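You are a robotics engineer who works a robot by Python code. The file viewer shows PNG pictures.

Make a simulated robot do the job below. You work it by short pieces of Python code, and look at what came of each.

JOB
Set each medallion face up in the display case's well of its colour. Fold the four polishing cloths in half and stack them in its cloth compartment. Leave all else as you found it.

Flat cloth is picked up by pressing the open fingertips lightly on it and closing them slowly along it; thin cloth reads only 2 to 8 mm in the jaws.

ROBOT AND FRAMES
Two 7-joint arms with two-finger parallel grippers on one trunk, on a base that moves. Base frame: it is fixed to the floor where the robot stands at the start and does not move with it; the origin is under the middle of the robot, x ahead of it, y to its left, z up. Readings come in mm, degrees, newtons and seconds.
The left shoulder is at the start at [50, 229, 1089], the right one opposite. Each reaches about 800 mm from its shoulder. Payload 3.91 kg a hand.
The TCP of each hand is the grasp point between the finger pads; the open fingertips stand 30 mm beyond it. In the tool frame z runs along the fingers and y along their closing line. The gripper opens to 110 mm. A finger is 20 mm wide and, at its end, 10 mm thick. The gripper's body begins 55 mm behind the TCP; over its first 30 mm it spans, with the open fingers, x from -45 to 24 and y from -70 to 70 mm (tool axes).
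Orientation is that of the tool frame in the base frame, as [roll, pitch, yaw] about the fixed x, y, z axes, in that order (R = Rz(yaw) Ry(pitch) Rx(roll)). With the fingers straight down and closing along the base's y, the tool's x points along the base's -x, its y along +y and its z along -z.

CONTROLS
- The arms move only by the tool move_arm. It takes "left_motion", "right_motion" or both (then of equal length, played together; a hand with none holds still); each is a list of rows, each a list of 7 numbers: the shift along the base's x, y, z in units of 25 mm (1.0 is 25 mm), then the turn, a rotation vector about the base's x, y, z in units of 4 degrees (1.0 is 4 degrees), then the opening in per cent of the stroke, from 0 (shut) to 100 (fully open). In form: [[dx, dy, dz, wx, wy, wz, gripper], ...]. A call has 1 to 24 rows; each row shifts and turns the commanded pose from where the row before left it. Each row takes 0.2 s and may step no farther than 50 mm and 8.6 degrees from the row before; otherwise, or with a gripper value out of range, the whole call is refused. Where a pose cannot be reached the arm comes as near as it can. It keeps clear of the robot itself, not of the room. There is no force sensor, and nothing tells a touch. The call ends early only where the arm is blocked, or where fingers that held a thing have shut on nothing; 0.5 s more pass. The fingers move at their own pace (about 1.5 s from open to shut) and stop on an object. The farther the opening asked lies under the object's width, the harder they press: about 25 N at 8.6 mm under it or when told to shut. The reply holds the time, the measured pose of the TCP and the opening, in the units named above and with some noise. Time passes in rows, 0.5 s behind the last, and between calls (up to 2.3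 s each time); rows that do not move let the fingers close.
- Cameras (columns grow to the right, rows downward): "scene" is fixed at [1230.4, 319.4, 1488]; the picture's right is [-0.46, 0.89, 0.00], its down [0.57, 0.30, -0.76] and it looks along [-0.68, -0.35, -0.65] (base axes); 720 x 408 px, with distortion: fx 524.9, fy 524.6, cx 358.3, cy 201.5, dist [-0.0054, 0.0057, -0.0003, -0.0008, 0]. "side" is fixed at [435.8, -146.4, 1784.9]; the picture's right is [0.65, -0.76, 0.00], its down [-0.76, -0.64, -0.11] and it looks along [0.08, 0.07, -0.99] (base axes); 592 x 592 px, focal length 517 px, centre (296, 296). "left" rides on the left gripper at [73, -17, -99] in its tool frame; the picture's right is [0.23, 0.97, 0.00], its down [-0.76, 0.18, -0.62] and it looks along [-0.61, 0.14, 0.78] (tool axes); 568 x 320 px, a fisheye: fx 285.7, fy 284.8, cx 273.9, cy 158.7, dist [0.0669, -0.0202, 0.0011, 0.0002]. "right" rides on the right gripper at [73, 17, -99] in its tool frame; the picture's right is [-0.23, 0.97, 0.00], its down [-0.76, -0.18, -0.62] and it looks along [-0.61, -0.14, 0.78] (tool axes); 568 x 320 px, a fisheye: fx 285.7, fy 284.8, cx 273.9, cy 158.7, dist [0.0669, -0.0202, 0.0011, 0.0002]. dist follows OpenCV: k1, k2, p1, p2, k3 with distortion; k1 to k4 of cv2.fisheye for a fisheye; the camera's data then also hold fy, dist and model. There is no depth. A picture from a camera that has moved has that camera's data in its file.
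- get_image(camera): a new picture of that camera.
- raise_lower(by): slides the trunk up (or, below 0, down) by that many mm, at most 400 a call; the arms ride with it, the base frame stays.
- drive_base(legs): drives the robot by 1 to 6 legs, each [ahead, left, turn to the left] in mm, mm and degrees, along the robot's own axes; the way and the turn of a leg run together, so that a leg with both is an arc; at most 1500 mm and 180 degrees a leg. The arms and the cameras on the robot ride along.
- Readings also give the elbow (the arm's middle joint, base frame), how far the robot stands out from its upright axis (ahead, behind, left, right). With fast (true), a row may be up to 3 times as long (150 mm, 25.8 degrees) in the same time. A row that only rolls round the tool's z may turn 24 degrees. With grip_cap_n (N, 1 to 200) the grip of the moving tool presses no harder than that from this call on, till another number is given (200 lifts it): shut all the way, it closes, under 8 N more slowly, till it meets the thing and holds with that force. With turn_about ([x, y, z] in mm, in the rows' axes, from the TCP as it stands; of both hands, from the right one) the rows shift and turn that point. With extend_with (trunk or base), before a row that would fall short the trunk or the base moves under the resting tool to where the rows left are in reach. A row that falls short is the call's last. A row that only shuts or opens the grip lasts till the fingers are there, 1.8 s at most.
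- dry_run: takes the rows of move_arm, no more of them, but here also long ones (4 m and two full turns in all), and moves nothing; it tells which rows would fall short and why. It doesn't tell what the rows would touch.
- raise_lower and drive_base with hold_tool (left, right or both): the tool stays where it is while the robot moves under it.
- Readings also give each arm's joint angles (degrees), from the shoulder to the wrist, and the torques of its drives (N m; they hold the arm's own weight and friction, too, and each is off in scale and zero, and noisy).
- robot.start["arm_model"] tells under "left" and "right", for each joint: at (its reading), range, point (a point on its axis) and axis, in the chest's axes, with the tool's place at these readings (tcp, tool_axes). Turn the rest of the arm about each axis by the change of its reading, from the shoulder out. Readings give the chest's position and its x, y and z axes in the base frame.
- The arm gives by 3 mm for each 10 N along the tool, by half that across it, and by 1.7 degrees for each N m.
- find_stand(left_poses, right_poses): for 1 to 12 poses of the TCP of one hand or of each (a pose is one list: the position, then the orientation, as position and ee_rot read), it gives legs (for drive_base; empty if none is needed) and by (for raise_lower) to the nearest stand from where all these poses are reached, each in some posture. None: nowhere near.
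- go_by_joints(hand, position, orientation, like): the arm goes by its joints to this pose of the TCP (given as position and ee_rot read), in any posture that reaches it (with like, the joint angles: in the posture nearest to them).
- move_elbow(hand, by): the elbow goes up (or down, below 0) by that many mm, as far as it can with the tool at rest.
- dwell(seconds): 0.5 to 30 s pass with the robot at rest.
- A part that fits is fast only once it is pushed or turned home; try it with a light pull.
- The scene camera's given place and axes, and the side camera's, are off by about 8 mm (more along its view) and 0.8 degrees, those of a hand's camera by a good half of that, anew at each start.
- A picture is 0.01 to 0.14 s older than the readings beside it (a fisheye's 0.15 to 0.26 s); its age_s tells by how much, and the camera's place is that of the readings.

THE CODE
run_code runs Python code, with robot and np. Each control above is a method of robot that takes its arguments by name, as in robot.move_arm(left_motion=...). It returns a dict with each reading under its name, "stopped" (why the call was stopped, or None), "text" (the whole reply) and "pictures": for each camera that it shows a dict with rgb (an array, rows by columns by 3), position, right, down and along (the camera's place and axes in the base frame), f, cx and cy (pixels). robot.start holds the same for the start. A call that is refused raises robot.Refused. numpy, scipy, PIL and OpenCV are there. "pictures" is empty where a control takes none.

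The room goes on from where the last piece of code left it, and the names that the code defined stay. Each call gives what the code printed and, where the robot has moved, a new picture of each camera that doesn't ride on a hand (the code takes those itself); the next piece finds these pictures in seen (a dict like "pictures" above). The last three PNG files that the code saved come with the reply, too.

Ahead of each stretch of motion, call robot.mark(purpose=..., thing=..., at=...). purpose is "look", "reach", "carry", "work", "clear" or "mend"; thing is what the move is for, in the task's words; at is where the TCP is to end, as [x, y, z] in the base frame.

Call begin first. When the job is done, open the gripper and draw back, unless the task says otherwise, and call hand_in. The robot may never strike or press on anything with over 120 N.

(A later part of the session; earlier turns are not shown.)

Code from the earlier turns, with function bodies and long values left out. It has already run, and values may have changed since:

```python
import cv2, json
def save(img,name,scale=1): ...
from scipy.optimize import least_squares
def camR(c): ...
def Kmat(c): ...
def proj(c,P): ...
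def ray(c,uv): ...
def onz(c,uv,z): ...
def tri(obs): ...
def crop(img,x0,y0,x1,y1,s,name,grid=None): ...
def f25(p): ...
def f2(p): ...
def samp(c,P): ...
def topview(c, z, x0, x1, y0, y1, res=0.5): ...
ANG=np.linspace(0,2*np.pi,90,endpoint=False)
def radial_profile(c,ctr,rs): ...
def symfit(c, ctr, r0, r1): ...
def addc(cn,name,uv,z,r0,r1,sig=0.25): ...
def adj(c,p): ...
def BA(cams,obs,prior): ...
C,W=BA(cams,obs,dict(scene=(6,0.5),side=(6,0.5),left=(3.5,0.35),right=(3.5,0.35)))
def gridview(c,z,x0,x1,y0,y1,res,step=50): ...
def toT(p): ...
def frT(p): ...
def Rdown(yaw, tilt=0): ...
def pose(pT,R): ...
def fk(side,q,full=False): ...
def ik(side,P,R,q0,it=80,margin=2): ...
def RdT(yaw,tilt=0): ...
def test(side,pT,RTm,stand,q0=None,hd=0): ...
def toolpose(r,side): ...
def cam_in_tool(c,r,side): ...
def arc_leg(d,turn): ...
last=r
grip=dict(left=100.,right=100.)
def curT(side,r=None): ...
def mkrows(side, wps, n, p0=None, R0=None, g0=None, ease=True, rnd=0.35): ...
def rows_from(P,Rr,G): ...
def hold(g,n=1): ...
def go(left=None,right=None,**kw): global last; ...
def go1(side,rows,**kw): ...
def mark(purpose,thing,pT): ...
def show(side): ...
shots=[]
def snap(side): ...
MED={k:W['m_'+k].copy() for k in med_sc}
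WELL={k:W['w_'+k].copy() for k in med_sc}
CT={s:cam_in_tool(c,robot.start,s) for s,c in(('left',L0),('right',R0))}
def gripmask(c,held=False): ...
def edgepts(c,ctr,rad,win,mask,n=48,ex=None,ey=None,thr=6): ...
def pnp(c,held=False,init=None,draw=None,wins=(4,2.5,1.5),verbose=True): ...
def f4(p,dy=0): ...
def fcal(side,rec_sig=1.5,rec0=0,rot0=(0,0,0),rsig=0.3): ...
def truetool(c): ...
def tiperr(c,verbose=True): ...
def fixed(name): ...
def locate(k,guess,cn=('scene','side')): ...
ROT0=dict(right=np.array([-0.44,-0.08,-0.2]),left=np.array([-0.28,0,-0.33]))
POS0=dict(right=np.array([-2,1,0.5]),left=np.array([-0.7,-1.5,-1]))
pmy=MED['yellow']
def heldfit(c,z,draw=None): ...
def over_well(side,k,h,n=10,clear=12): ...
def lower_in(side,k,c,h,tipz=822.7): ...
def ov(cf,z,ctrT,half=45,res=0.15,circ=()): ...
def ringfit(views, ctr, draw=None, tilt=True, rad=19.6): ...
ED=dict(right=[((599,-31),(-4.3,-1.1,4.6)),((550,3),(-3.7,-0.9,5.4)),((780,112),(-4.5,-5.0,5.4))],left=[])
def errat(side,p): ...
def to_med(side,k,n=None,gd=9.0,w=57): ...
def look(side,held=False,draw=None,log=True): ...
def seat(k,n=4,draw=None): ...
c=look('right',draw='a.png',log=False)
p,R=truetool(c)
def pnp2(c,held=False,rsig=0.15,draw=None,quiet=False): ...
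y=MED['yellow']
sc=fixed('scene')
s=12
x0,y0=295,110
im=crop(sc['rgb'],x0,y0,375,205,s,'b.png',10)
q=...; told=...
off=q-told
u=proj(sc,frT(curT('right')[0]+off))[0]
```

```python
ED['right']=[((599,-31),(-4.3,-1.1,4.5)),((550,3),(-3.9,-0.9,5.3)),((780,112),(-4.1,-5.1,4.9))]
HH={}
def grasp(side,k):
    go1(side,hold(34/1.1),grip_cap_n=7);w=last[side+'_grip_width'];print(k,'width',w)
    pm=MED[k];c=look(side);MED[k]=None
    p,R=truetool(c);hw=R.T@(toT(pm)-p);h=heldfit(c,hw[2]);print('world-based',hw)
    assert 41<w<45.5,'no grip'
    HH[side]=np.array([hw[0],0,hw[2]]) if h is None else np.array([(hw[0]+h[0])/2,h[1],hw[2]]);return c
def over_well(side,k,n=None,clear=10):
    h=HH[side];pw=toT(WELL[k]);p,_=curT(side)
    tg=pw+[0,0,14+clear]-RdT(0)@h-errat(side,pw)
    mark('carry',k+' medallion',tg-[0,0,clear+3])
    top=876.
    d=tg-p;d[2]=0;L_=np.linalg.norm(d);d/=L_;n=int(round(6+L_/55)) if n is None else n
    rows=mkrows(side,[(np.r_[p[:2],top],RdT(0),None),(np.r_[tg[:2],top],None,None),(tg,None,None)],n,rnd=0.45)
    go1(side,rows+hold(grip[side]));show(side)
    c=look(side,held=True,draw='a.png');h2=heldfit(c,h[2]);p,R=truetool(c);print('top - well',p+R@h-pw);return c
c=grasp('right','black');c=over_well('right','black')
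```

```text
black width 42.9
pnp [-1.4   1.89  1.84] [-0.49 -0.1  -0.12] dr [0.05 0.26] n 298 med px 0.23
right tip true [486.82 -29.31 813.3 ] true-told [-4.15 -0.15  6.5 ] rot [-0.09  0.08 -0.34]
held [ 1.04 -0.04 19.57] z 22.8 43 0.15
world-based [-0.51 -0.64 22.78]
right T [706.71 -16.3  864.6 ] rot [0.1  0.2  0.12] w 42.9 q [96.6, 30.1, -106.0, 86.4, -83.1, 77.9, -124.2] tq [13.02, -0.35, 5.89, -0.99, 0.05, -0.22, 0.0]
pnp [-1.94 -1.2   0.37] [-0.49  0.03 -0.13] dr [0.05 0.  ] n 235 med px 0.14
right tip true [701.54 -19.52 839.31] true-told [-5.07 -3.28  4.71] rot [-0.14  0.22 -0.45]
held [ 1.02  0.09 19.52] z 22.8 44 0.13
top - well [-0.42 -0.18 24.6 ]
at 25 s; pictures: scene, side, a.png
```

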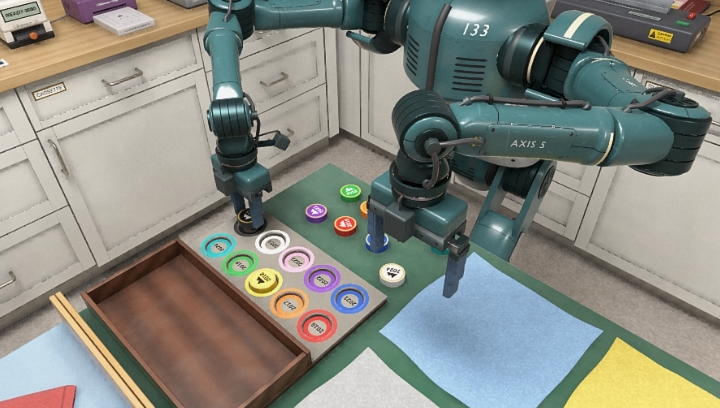

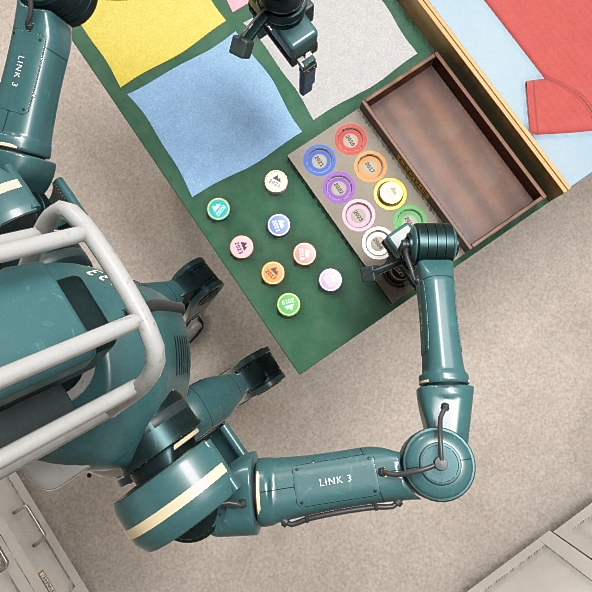

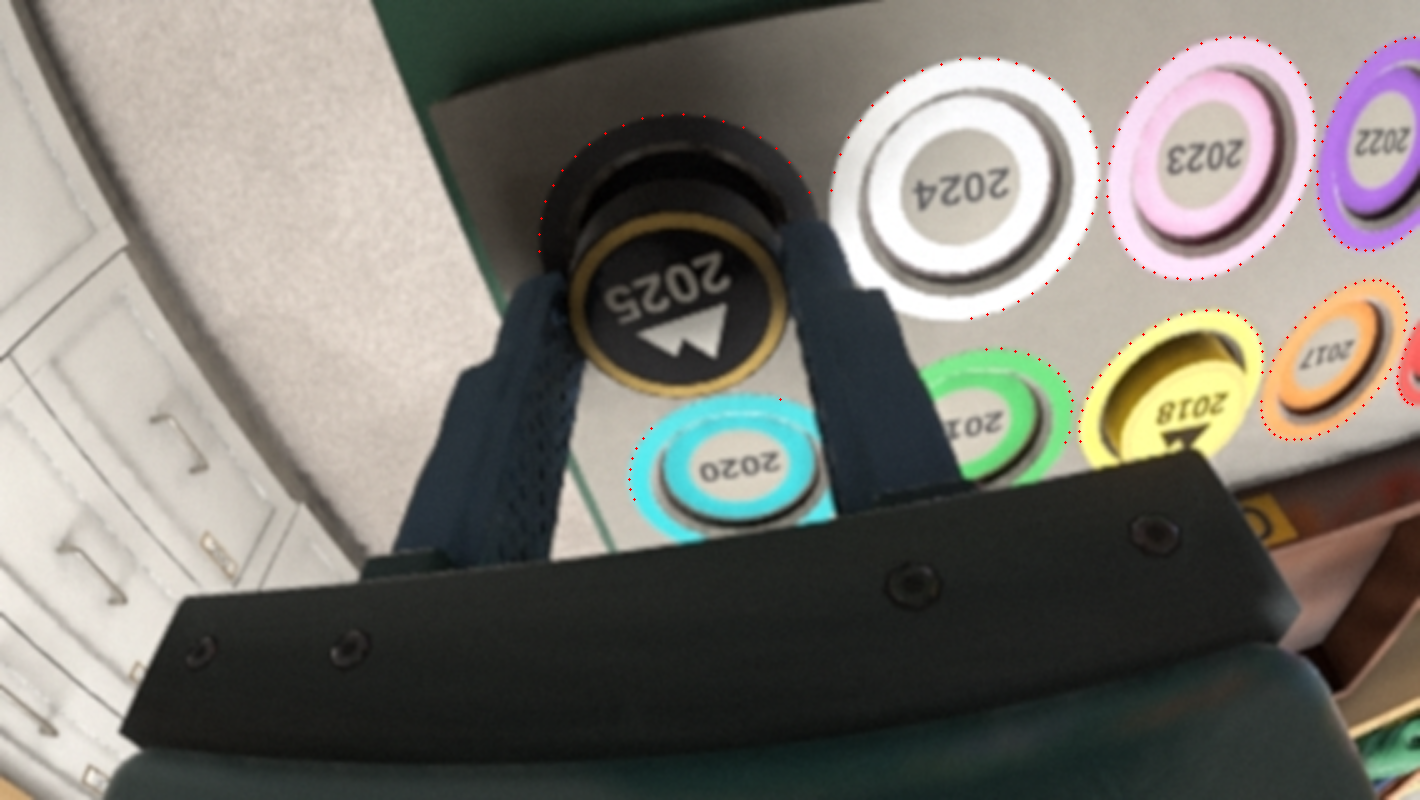

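```python
def heldfit(c,h0):
    ct=dict(CT[c['side']]);ct['rgb']=c['rgb'];mask=gripmask(c);x=np.array([h0[0],0,0.]);z=h0[2]
    for win in(1.4,1.1):
        U=[];RR=[]
        for r in(18.0,21.0):
            e=edgepts(ct,np.array([x[0],x[1],z]),r+x[2],win,mask,n=72,thr=3);U+=e;RR+=[r]*len(e)
        if len(U)<15: print('held: too few points');return None
        Q=onz(ct,np.array(U),z)[:,:2];RR=np.array(RR)
        s=least_squares(lambda y:np.r_[(np.linalg.norm(Q-y[:2],axis=1)-RR-y[2])/0.2,y[2]/0.3],x,loss='cauchy');x=s.x
    print('held',x,'z %.1f'%z,len(U),'%.2f'%(np.median(np.abs(s.fun))*.2))
    return np.array([x[0],x[1],z])
def grasp(side,k):
    go1(side,hold(34/1.1),grip_cap_n=7);w=last[side+'_grip_width'];print(k,'width',w)
    assert 41<w<45.5,'no grip'
    pm=MED[k];c=look(side);MED[k]=None
    p,R=truetool(c);hw=R.T@(toT(pm)-p);print('world-based',hw);h=heldfit(c,hw)
    HH[side]=np.array([hw[0],0,hw[2]]) if h is None else h;return c
def over_well(side,k,n=None,clear=10):
    h=HH[side];pw=toT(WELL[k]);p,_=curT(side)
    tg=pw+[0,0,14+clear]-RdT(0)@h-errat(side,pw)
    mark('carry',k+' medallion',tg-[0,0,clear+3])
    top=876.
    d=tg-p;d[2]=0;L_=np.linalg.norm(d);d/=L_;n=int(round(6+L_/55)) if n is None else n
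    rows=mkrows(side,[(np.r_[p[:2],top],RdT(0),None),(np.r_[tg[:2],top],None,None),(tg,None,None)],n,rnd=0.45)
    go1(side,rows+hold(grip[side]));show(side)
    c=look(side,held=True,draw='a.png');h2=heldfit(c,h);p,R=truetool(c);print('top - well',p+R@h-pw);return c
def set_in(side,k,c,tipz=824.0):
    rows,tg=lower_in(side,k,c,HH[side],tipz)
    go1(side,rows+hold(grip[side])+hold(53/1.1));print('aim',tg,'at',curT(side)[0],last[side+'_grip_width'])
    MED[k]=WELL[k]+[0,0,8.5]
def to_med(side,k,n=None,gd=9.0,w=57):
    pm=toT(MED[k]);tg=pm+[0,0,30-gd]-errat(side,pm);p,_=curT(side)
    mark('reach',k+' medallion',tg)
    top=874.;d=tg-p;d[2]=0;L_=np.linalg.norm(d);d/=L_
    n=int(round(7+L_/55)) if n is None else n
    rows=mkrows(side,[(np.r_[p[:2],top],RdT(0),w/1.1),(np.r_[tg[:2],top+2],None,None),(tg,None,None)],n,rnd=0.4)
    go1(side,rows+hold(w/1.1));show(side)
    c=look(side,draw='a.png');p,R=truetool(c);h=R.T@(pm-p);print('medallion in tool',h);return h
HH['right']=heldfit(c,np.array([-0.3,0,22.0]))
set_in('right','black',c)
h=to_med('right','green')
o=seat('black');save(np.hstack([ov(v,830.4,toT(WELL['black']),circ=(18,21)) for v in o]),'b.png')
```

```text
held [-0.14 -0.02 -0.02] z 22.0 80 0.07
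off [-0.01 -0.17 25.37] dz -15.3
aim [706.72 -16.13 849.29] at [707.39 -16.53 848.5 ] 53.1
right T [498.28  47.41 836.2 ] rot [0.2  0.1  0.02] w 57.1 q [96.9, 28.0, -110.1, 127.5, -95.4, 72.7, -79.6] tq [9.56, -0.99, 5.34, 0.11, 0.11, -0.18, 0.07]
pnp [-0.32  0.4   1.28] [-0.27 -0.27 -0.01] dr [0.   0.14] n 291 med px 0.19
right tip true [495.48  46.44 812.04] true-told [-2.75 -1.07  5.84] rot [ 0.13 -0.12 -0.25]
medallion in tool [-0.19 -0.04 21.51]
black top - well [-0.96 -0.27  8.59] 0.08
at 29 s; pictures: scene, side, a.png, b.png
```

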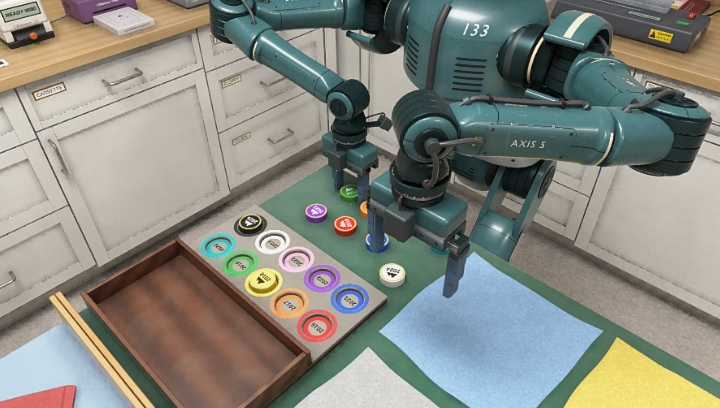

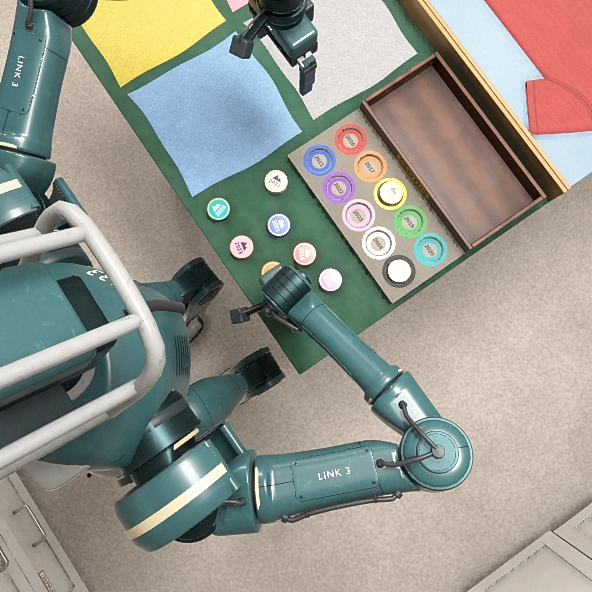

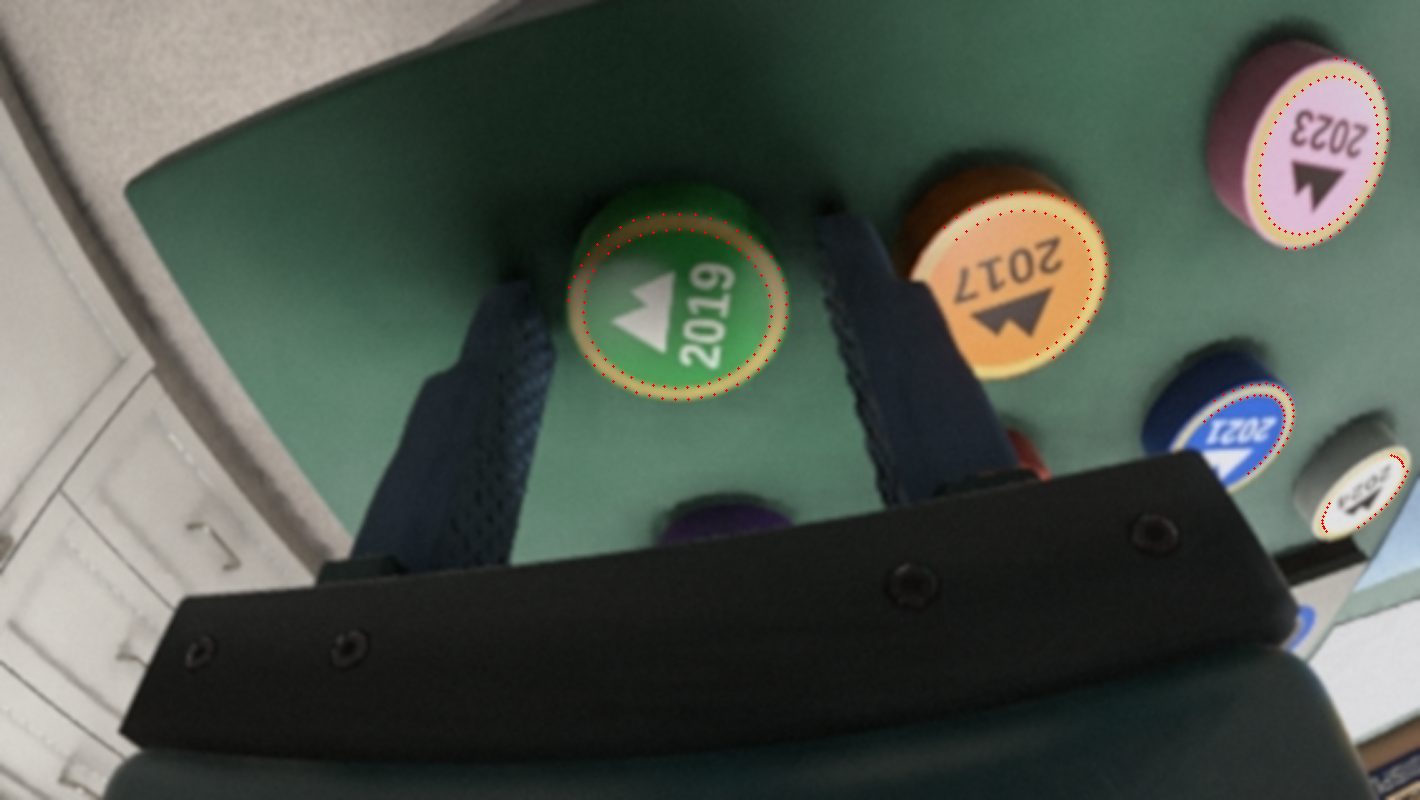

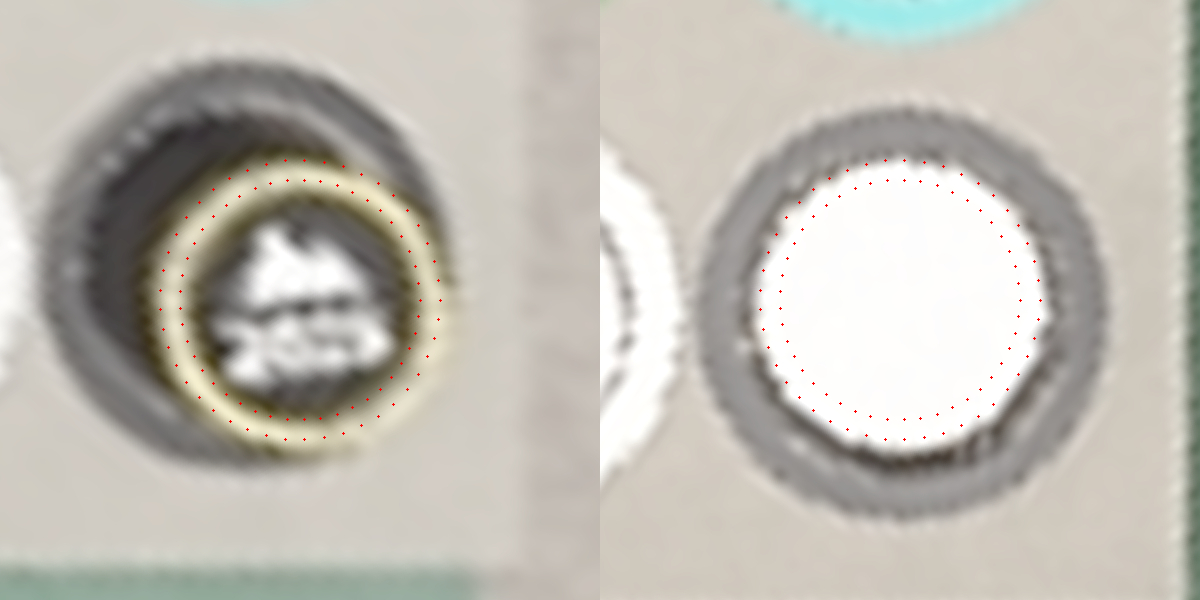

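```python
def cycle(side,k):
    grasp(side,k);c=over_well(side,k)
    p,R=truetool(c);off=p+R@HH[side]-toT(WELL[k])
    assert np.linalg.norm(off[:2])<6 and 20<off[2]<30,'unexpected offset'
    set_in(side,k,c)
cycle('right','green');h=to_med('right','purple')
o=seat('green');save(np.hstack([ov(v,830.4,toT(WELL['green']),circ=(18,21)) for v in o]),'b.png')
```

```text
green width 43.2
pnp [-0.34  0.4   1.12] [-0.25 -0.2  -0.03] dr [0.   0.22] n 277 med px 0.19
right tip true [495.39  46.55 811.79] true-told [-2.84 -0.96  5.59] rot [ 0.14 -0.06 -0.28]
world-based [-0.27 -0.15 21.26]
held [-0.34 -0.06  0.06] z 21.3 94 0.05
right T [779.96  50.52 862.7 ] rot [-0.1  -0.2   0.02] w 43.2 q [92.3, 10.4, -102.8, 55.3, -81.2, 81.1, -134.8] tq [15.41, -0.95, 4.95, -1.04, 0.06, -0.18, -0.01]
pnp [-2.36 -1.76  0.62] [-0.64 -0.06 -0.08] dr [-0.01  0.  ] n 184 med px 0.13
right tip true [774.86  46.33 837.97] true-told [-5.21 -4.14  5.27] rot [-0.24  0.12 -0.36]
held [-0.39 -0.01 -0.03] z 21.3 92 0.07
top - well [-0.08  0.11 24.78]
off [-0.08  0.11 24.78] dz -14.0
aim [780.03  50.42 848.73] at [779.86  50.5  848.7 ] 53.1
right T [590.28  41.6  835.9 ] rot [ 0.    0.2  -0.08] w 57.1 q [96.4, 28.2, -109.0, 109.9, -89.8, 73.2, -98.1] tq [11.53, 0.17, 5.94, -0.06, 0.19, -0.11, -0.02]
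pnp [-1.72 -0.08  2.53] [-0.31 -0.34 -0.06] dr [-0.04  0.09] n 314 med px 0.14
right tip true [586.11  40.06 813.19] true-told [-4.06 -1.54  7.29] rot [ 0.04 -0.16 -0.28]
medallion in tool [-0.47  0.05 22.66]
green top - well [-0.33 -0.5   7.98] 0.35
at 37 s; pictures: scene, side, a.png, b.png
```

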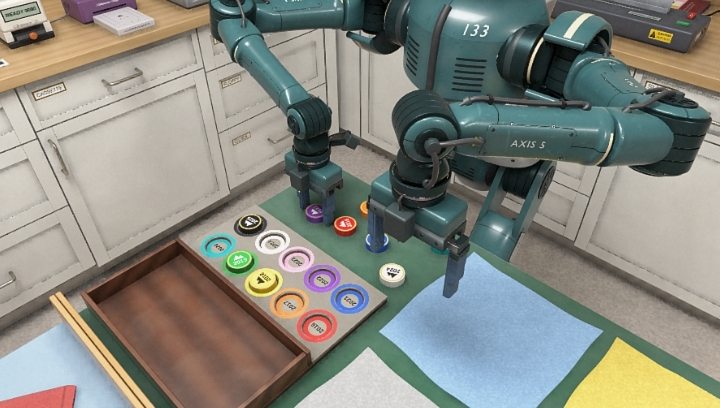

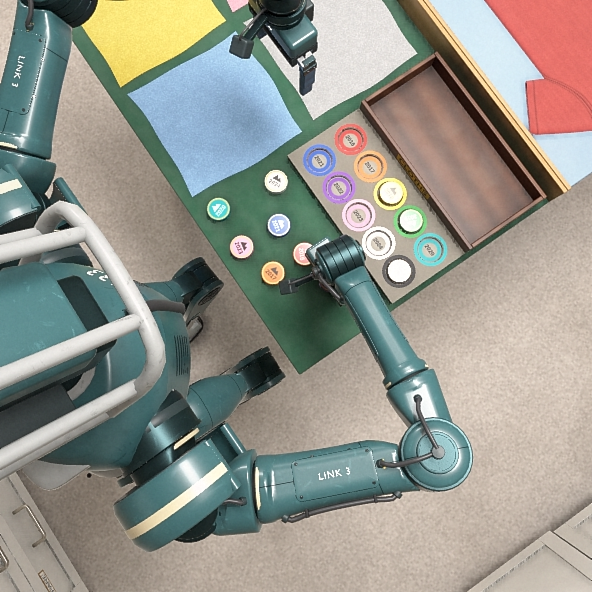

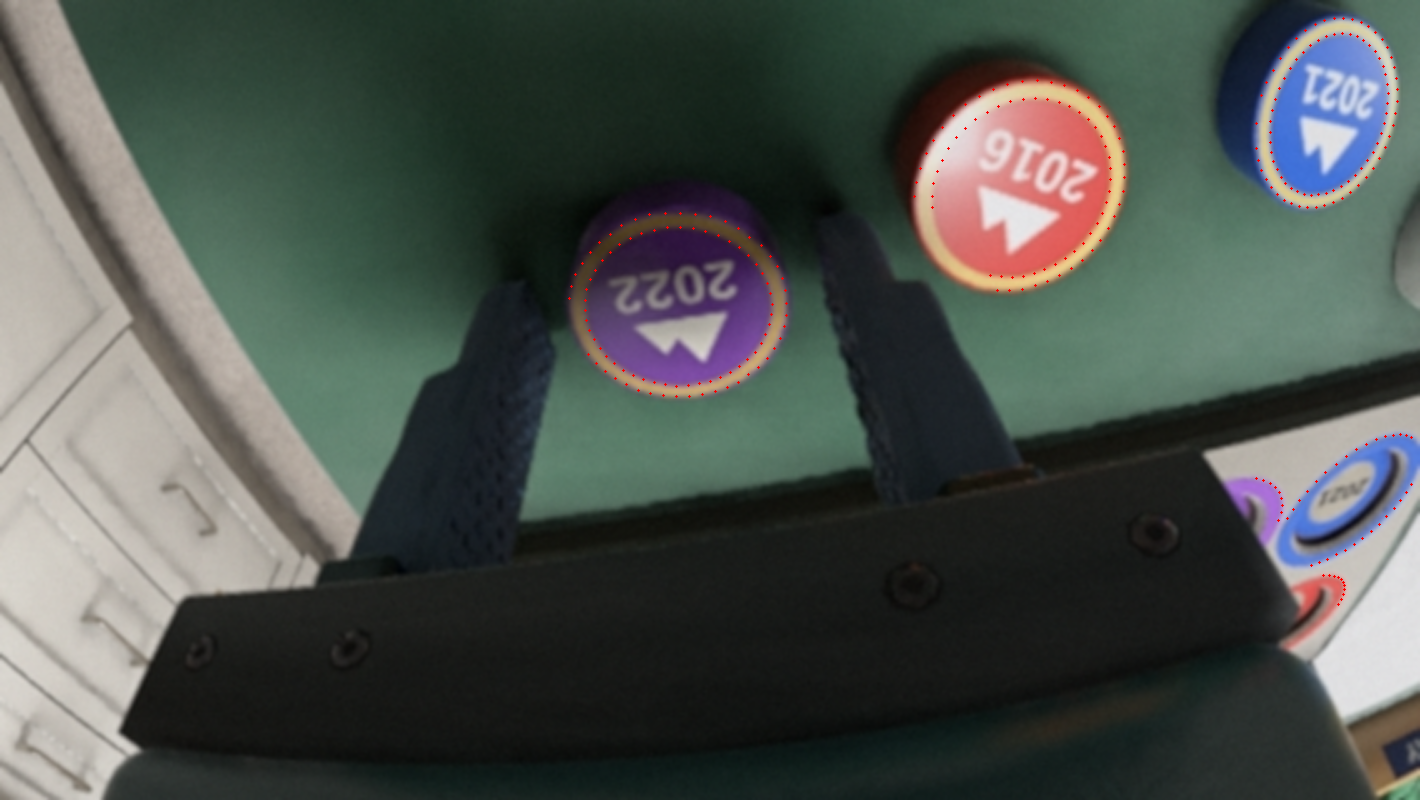

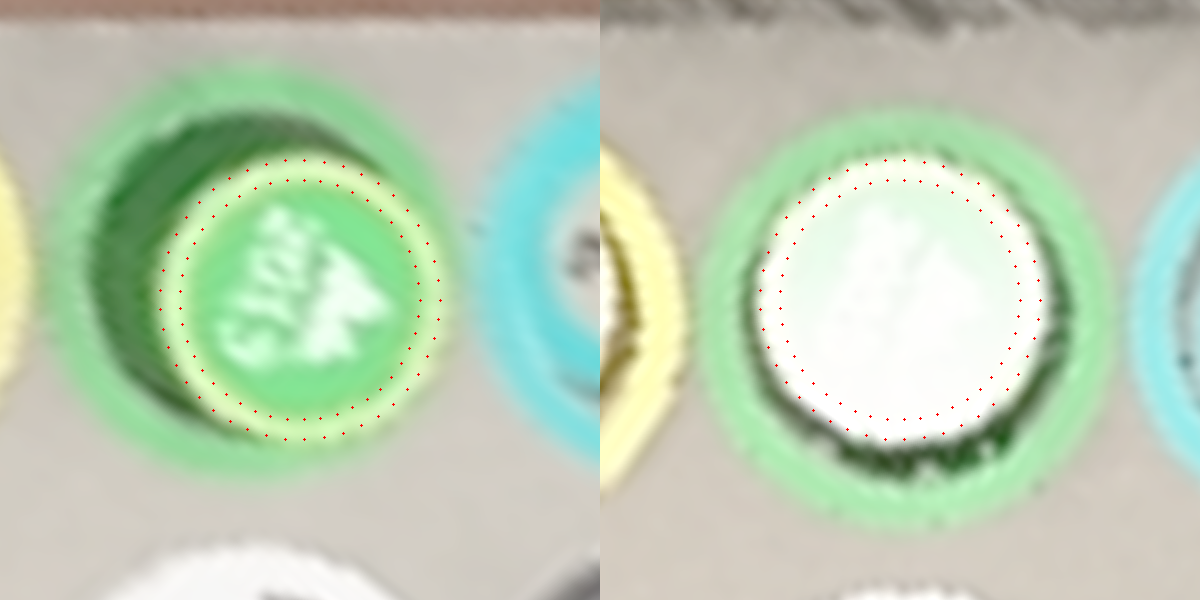

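```python
ED['right'].pop()
def to_med(side,k,n=None,gd=9.0,w=57,go_=True):
    pm=toT(MED[k]);tg=pm+[0,0,30-gd]-errat(side,pm);p,_=curT(side)
    mark('reach',k+' medallion',tg)
    top=874.;d=tg-p;d[2]=0;L_=np.linalg.norm(d);d/=L_
    n=int(round(7+L_/55)) if n is None else n
    rows=mkrows(side,[(np.r_[p[:2],top],RdT(0),w/1.1),(np.r_[tg[:2],top+2],None,None),(tg,None,None)],n,rnd=0.4)+hold(w/1.1)
    dr=robot.dry_run(**{side+'_motion':rows})['text'];assert 'every row' in dr,dr
    go1(side,rows);show(side)
    c=look(side,draw='a.png',log=False);p,R=truetool(c);h=R.T@(pm-p);print('medallion in tool',h);return h
cycle('right','purple');h=to_med('right','teal')
o=seat('purple');save(np.hstack([ov(v,830.4,toT(WELL['purple']),circ=(18,21)) for v in o]),'b.png')
```

```text
purple width 43.2
pnp [-1.38 -0.31 -0.11] [-0.26 -0.41  0.01] dr [0.05 0.09] n 297 med px 0.16
right tip true [586.76  39.94 810.63] true-told [-3.54 -1.59  4.63] rot [ 0.1  -0.23 -0.24]
world-based [ 0.16  0.18 20.1 ]
held [ 0.18  0.08 -0.04] z 20.1 93 0.05
right T [704.39 181.83 861.3 ] rot [-0.1  -0.2   0.02] w 43.2 q [93.4, -2.9, -103.6, 60.8, -80.4, 79.7, -116.3] tq [14.52, 0.51, 5.3, -0.77, 0.06, -0.19, 0.09]
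pnp [ 0.33 -2.67  3.47] [-0.48 -0.12 -0.07] dr [0.1 0. ] n 234 med px 0.19
right tip true [702.01 177.21 839.43] true-told [-2.49 -4.56  8.13] rot [-0.05  0.05 -0.35]
held [ 0.07  0.07 -0.01] z 20.1 90 0.11
top - well [-0.01  0.16 27.4 ]
off [-0.01  0.16 27.4 ] dz -15.4
aim [704.4  181.67 845.87] at [705.27 180.51 848.  ] 52.8
right T [489.11 277.35 832.3 ] rot [-0.4   0.2  -0.08] w 56.8 q [94.7, -15.8, -105.7, 87.8, -84.3, 73.6, -76.5] tq [9.53, 0.22, 5.86, -0.5, 0.06, -0.19, 0.1]
pnp [ 2.62 -1.3   0.13] [-0.35 -0.31  0.03] dr [0.   0.06] n 228 med px 0.12
right tip true [489.28 274.26 807.05] true-told [ 0.27 -2.88  4.75] rot [ 0.1  -0.2  -0.26]
medallion in tool [ 1.03 -1.44 16.53]
purple top - well [ 0.62 -0.83  8.05] 0.10
at 45 s; pictures: scene, side, a.png, b.png
```

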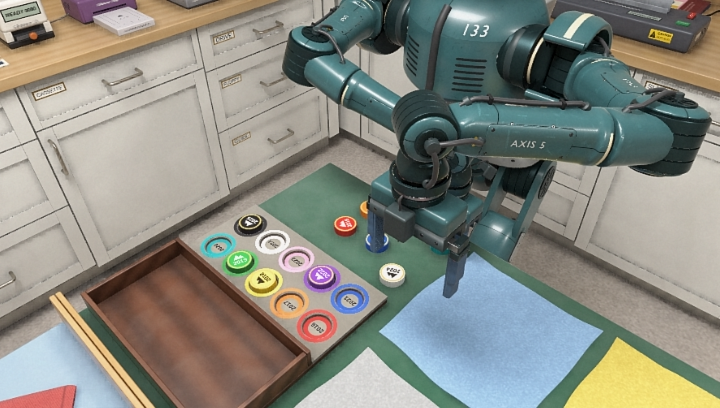

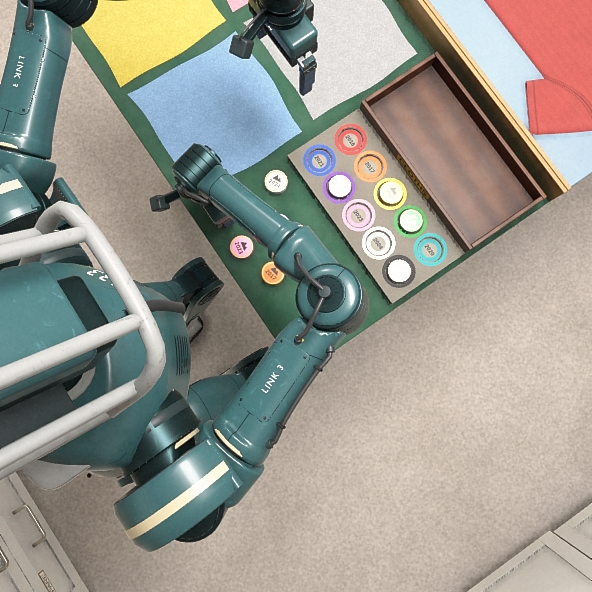

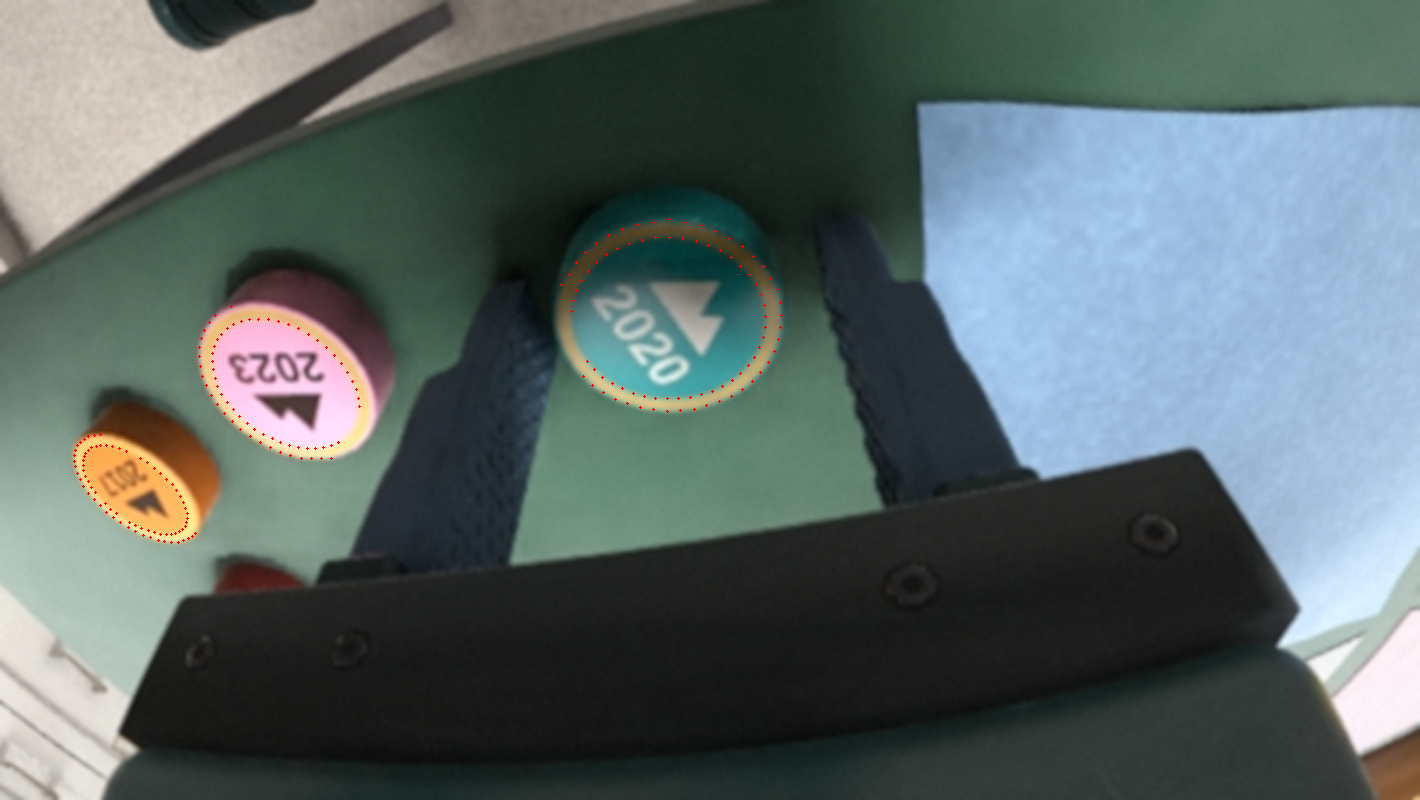

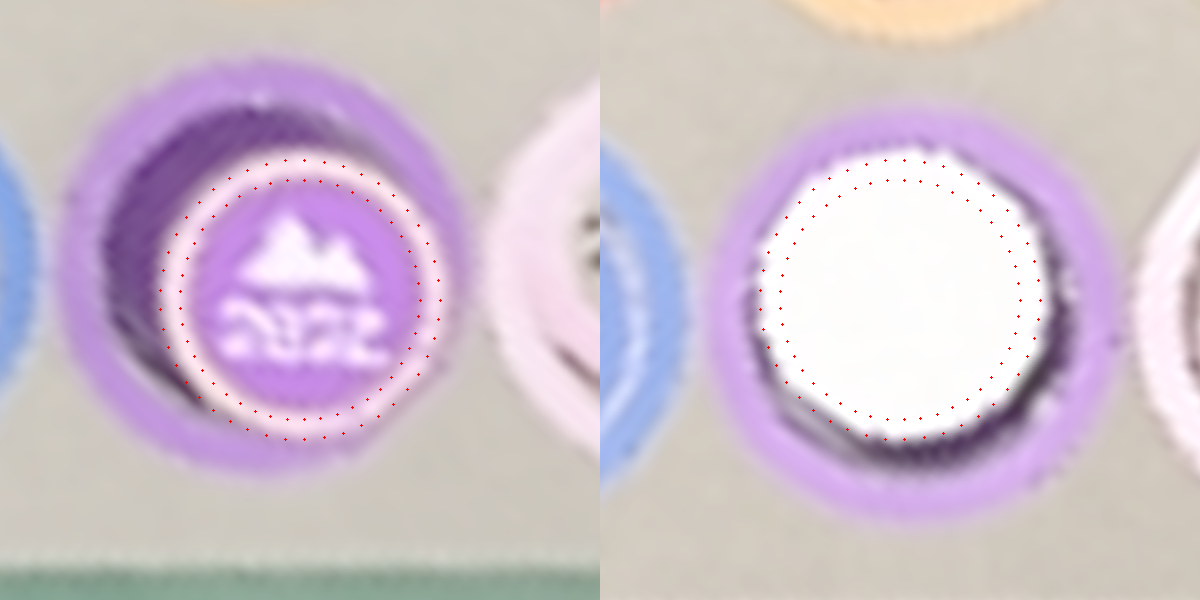

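```python
ZERR=dict(right=4.8,left=5.0)
_errat=errat
def errat(side,p):
    e=_errat(side,p);e[2]=ZERR[side];return e
ED['right'].append(((489,277),(0.27,-2.88,4.75)))
def lower_in(side,k,c,h,tipz=824.0):
    p,R=truetool(c);pw=toT(WELL[k]);off=p+R@h-pw;p0,R0_=curT(side)
    dz=tipz+30-ZERR[side]-p0[2];print('off',off,'dz %.1f'%dz)
    tg=p0+[-off[0],-off[1],dz]
    mark('carry',k+' medallion',tg)
    rows=mkrows(side,[(tg-[0,0,dz*0.55],None,None),(tg,None,None)],4,rnd=0.3)
    return rows,tg
p,_=curT('right');tg=p+[-1,-1.4,4.2];mark('reach','teal medallion',tg)
go(right=mkrows('right',[(tg,RdT(0),None)],2))
def cycle(side,k):
    grasp(side,k);c=over_well(side,k)
    p,R=truetool(c);off=p+R@HH[side]-toT(WELL[k])
    assert np.linalg.norm(off[:2])<6 and 20<off[2]<31,'unexpected offset'
    set_in(side,k,c)
cycle('right','teal')
```

```text
teal width 43.6
pnp [ 2.28 -1.09  0.14] [-0.31 -0.44 -0.01] dr [0.   0.14] n 218 med px 0.13
right tip true [488.26 273.09 811.52] true-told [ 0.38 -2.7   4.92] rot [ 0.09 -0.26 -0.31]
world-based [-0.01 -0.12 20.99]
held [-0.01 -0.17 -0.03] z 21.0 97 0.06
right T [780.69 -15.74 861.6 ] rot [0.1  0.   0.02] w 43.6 q [93.0, 20.3, -103.5, 61.8, -81.5, 80.3, -138.3] tq [15.41, -0.05, 5.45, -0.74, 0.1, -0.07, 0.07]
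pnp [-3.26 -1.05  0.87] [-0.74 -0.12 -0.15] dr [-0.05  0.  ] n 122 med px 0.13
right tip true [774.84 -19.45 837.17] true-told [-5.84 -3.77  5.57] rot [-0.36  0.01 -0.44]
held [-0.02  0.12 -0.13] z 21.0 97 0.08
top - well [-0.37  0.01 24.25]
off [-0.37  0.01 24.25] dz -12.4
aim [781.05 -15.74 849.2 ] at [780.92 -16.19 849.9 ] 53.5
at 52 s; pictures: scene, side, a.png
```

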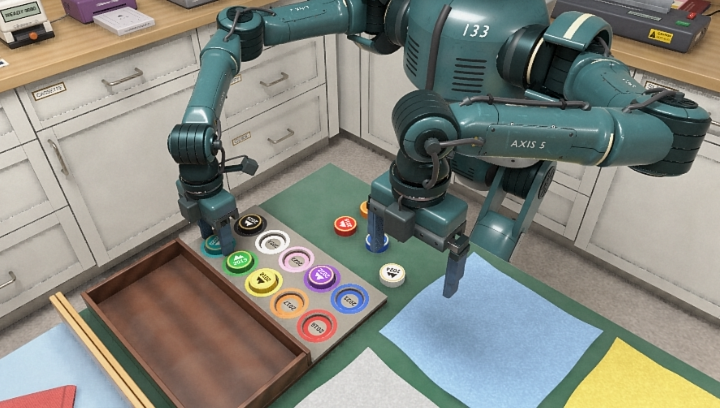

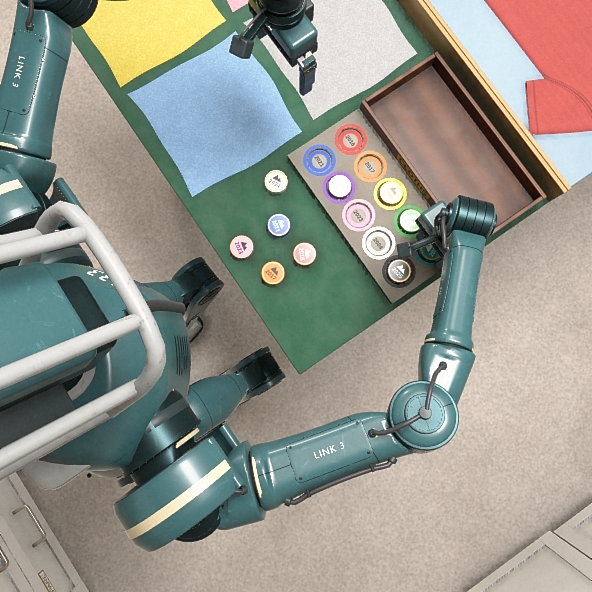

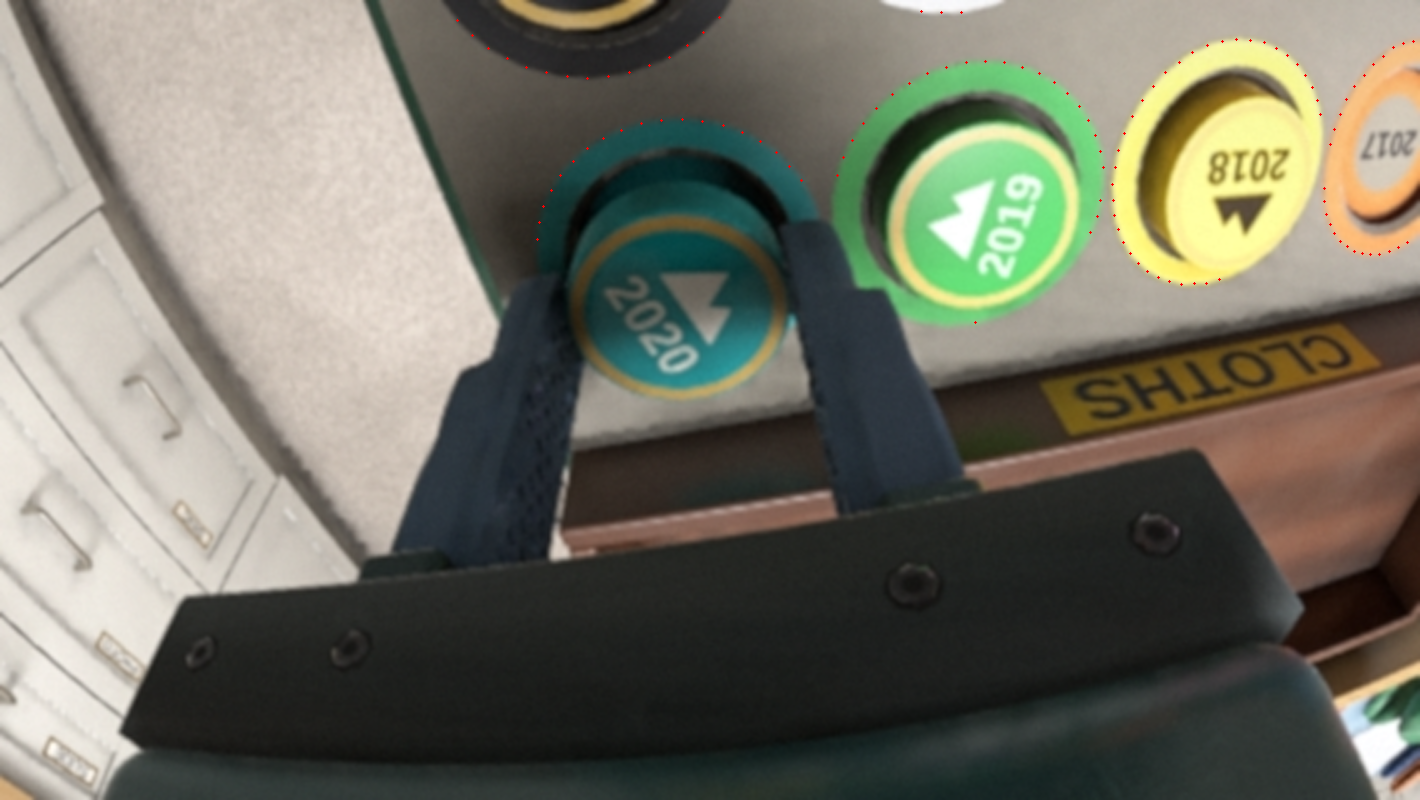

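```python
pr,_=curT('right');pm=toT(MED['white']);tg=np.array([pm[0]+1,pm[1]+4,875.])
ED['left']=[((710,370),(-1.2,-4.5,4.5))]
mark('reach','white medallion',tg)
rr=mkrows('right',[(pr+[0,0,60],None,None),((640,-130,985),None,None)],9,rnd=0.5)
rl=mkrows('left',[(tg+[0,0,25],RdT(0),57/1.1),(tg,None,None)],9,rnd=0.5)
print(robot.dry_run(left_motion=rl,right_motion=rr)['text'])
go(left=rl,right=rr);show('left');show('right')
last=robot.dwell(seconds=0.5)
c=look('left',draw='a.png',log=False)
im=(255*(c['rgb']/255.)**0.5).astype(np.uint8);crop(im,180,70,380,190,7,'c.png',10)
o=seat('teal');save(np.hstack([ov(v,830.4,toT(WELL['teal']),circ=(18,21)) for v in o]),'b.png')
```

```text
every row is in reach
left T [610.77 260.18 874.9 ] rot [-0.1  -0.2  -0.08] w 57.8 q [93.6, 39.8, -98.9, 110.1, 90.1, -82.7, 68.8] tq [11.35, 0.79, 5.85, 0.1, 0.11, 0.02, -0.02]
right T [ 640.15 -129.5   984.8 ] rot [-0.1  -0.1   0.02] w 53.5 q [111.8, 54.0, -102.2, 105.2, -76.4, 92.1, -128.7] tq [9.8, -3.12, 6.21, -1.52, 0.22, -0.04, -0.01]
pnp [-3.71 -0.19 -2.04] [-0.5   0.04 -0.12] dr [0.2  0.23] n 213 med px 0.28
left tip true [606.62 257.01 848.19] true-told [-4.21 -2.9   3.19] rot [-0.1  -0.   -0.18]
teal top - well [-0.25 -0.68  8.  ] 0.20
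at 55 s; pictures: scene, side, a.png, c.png, b.png
```

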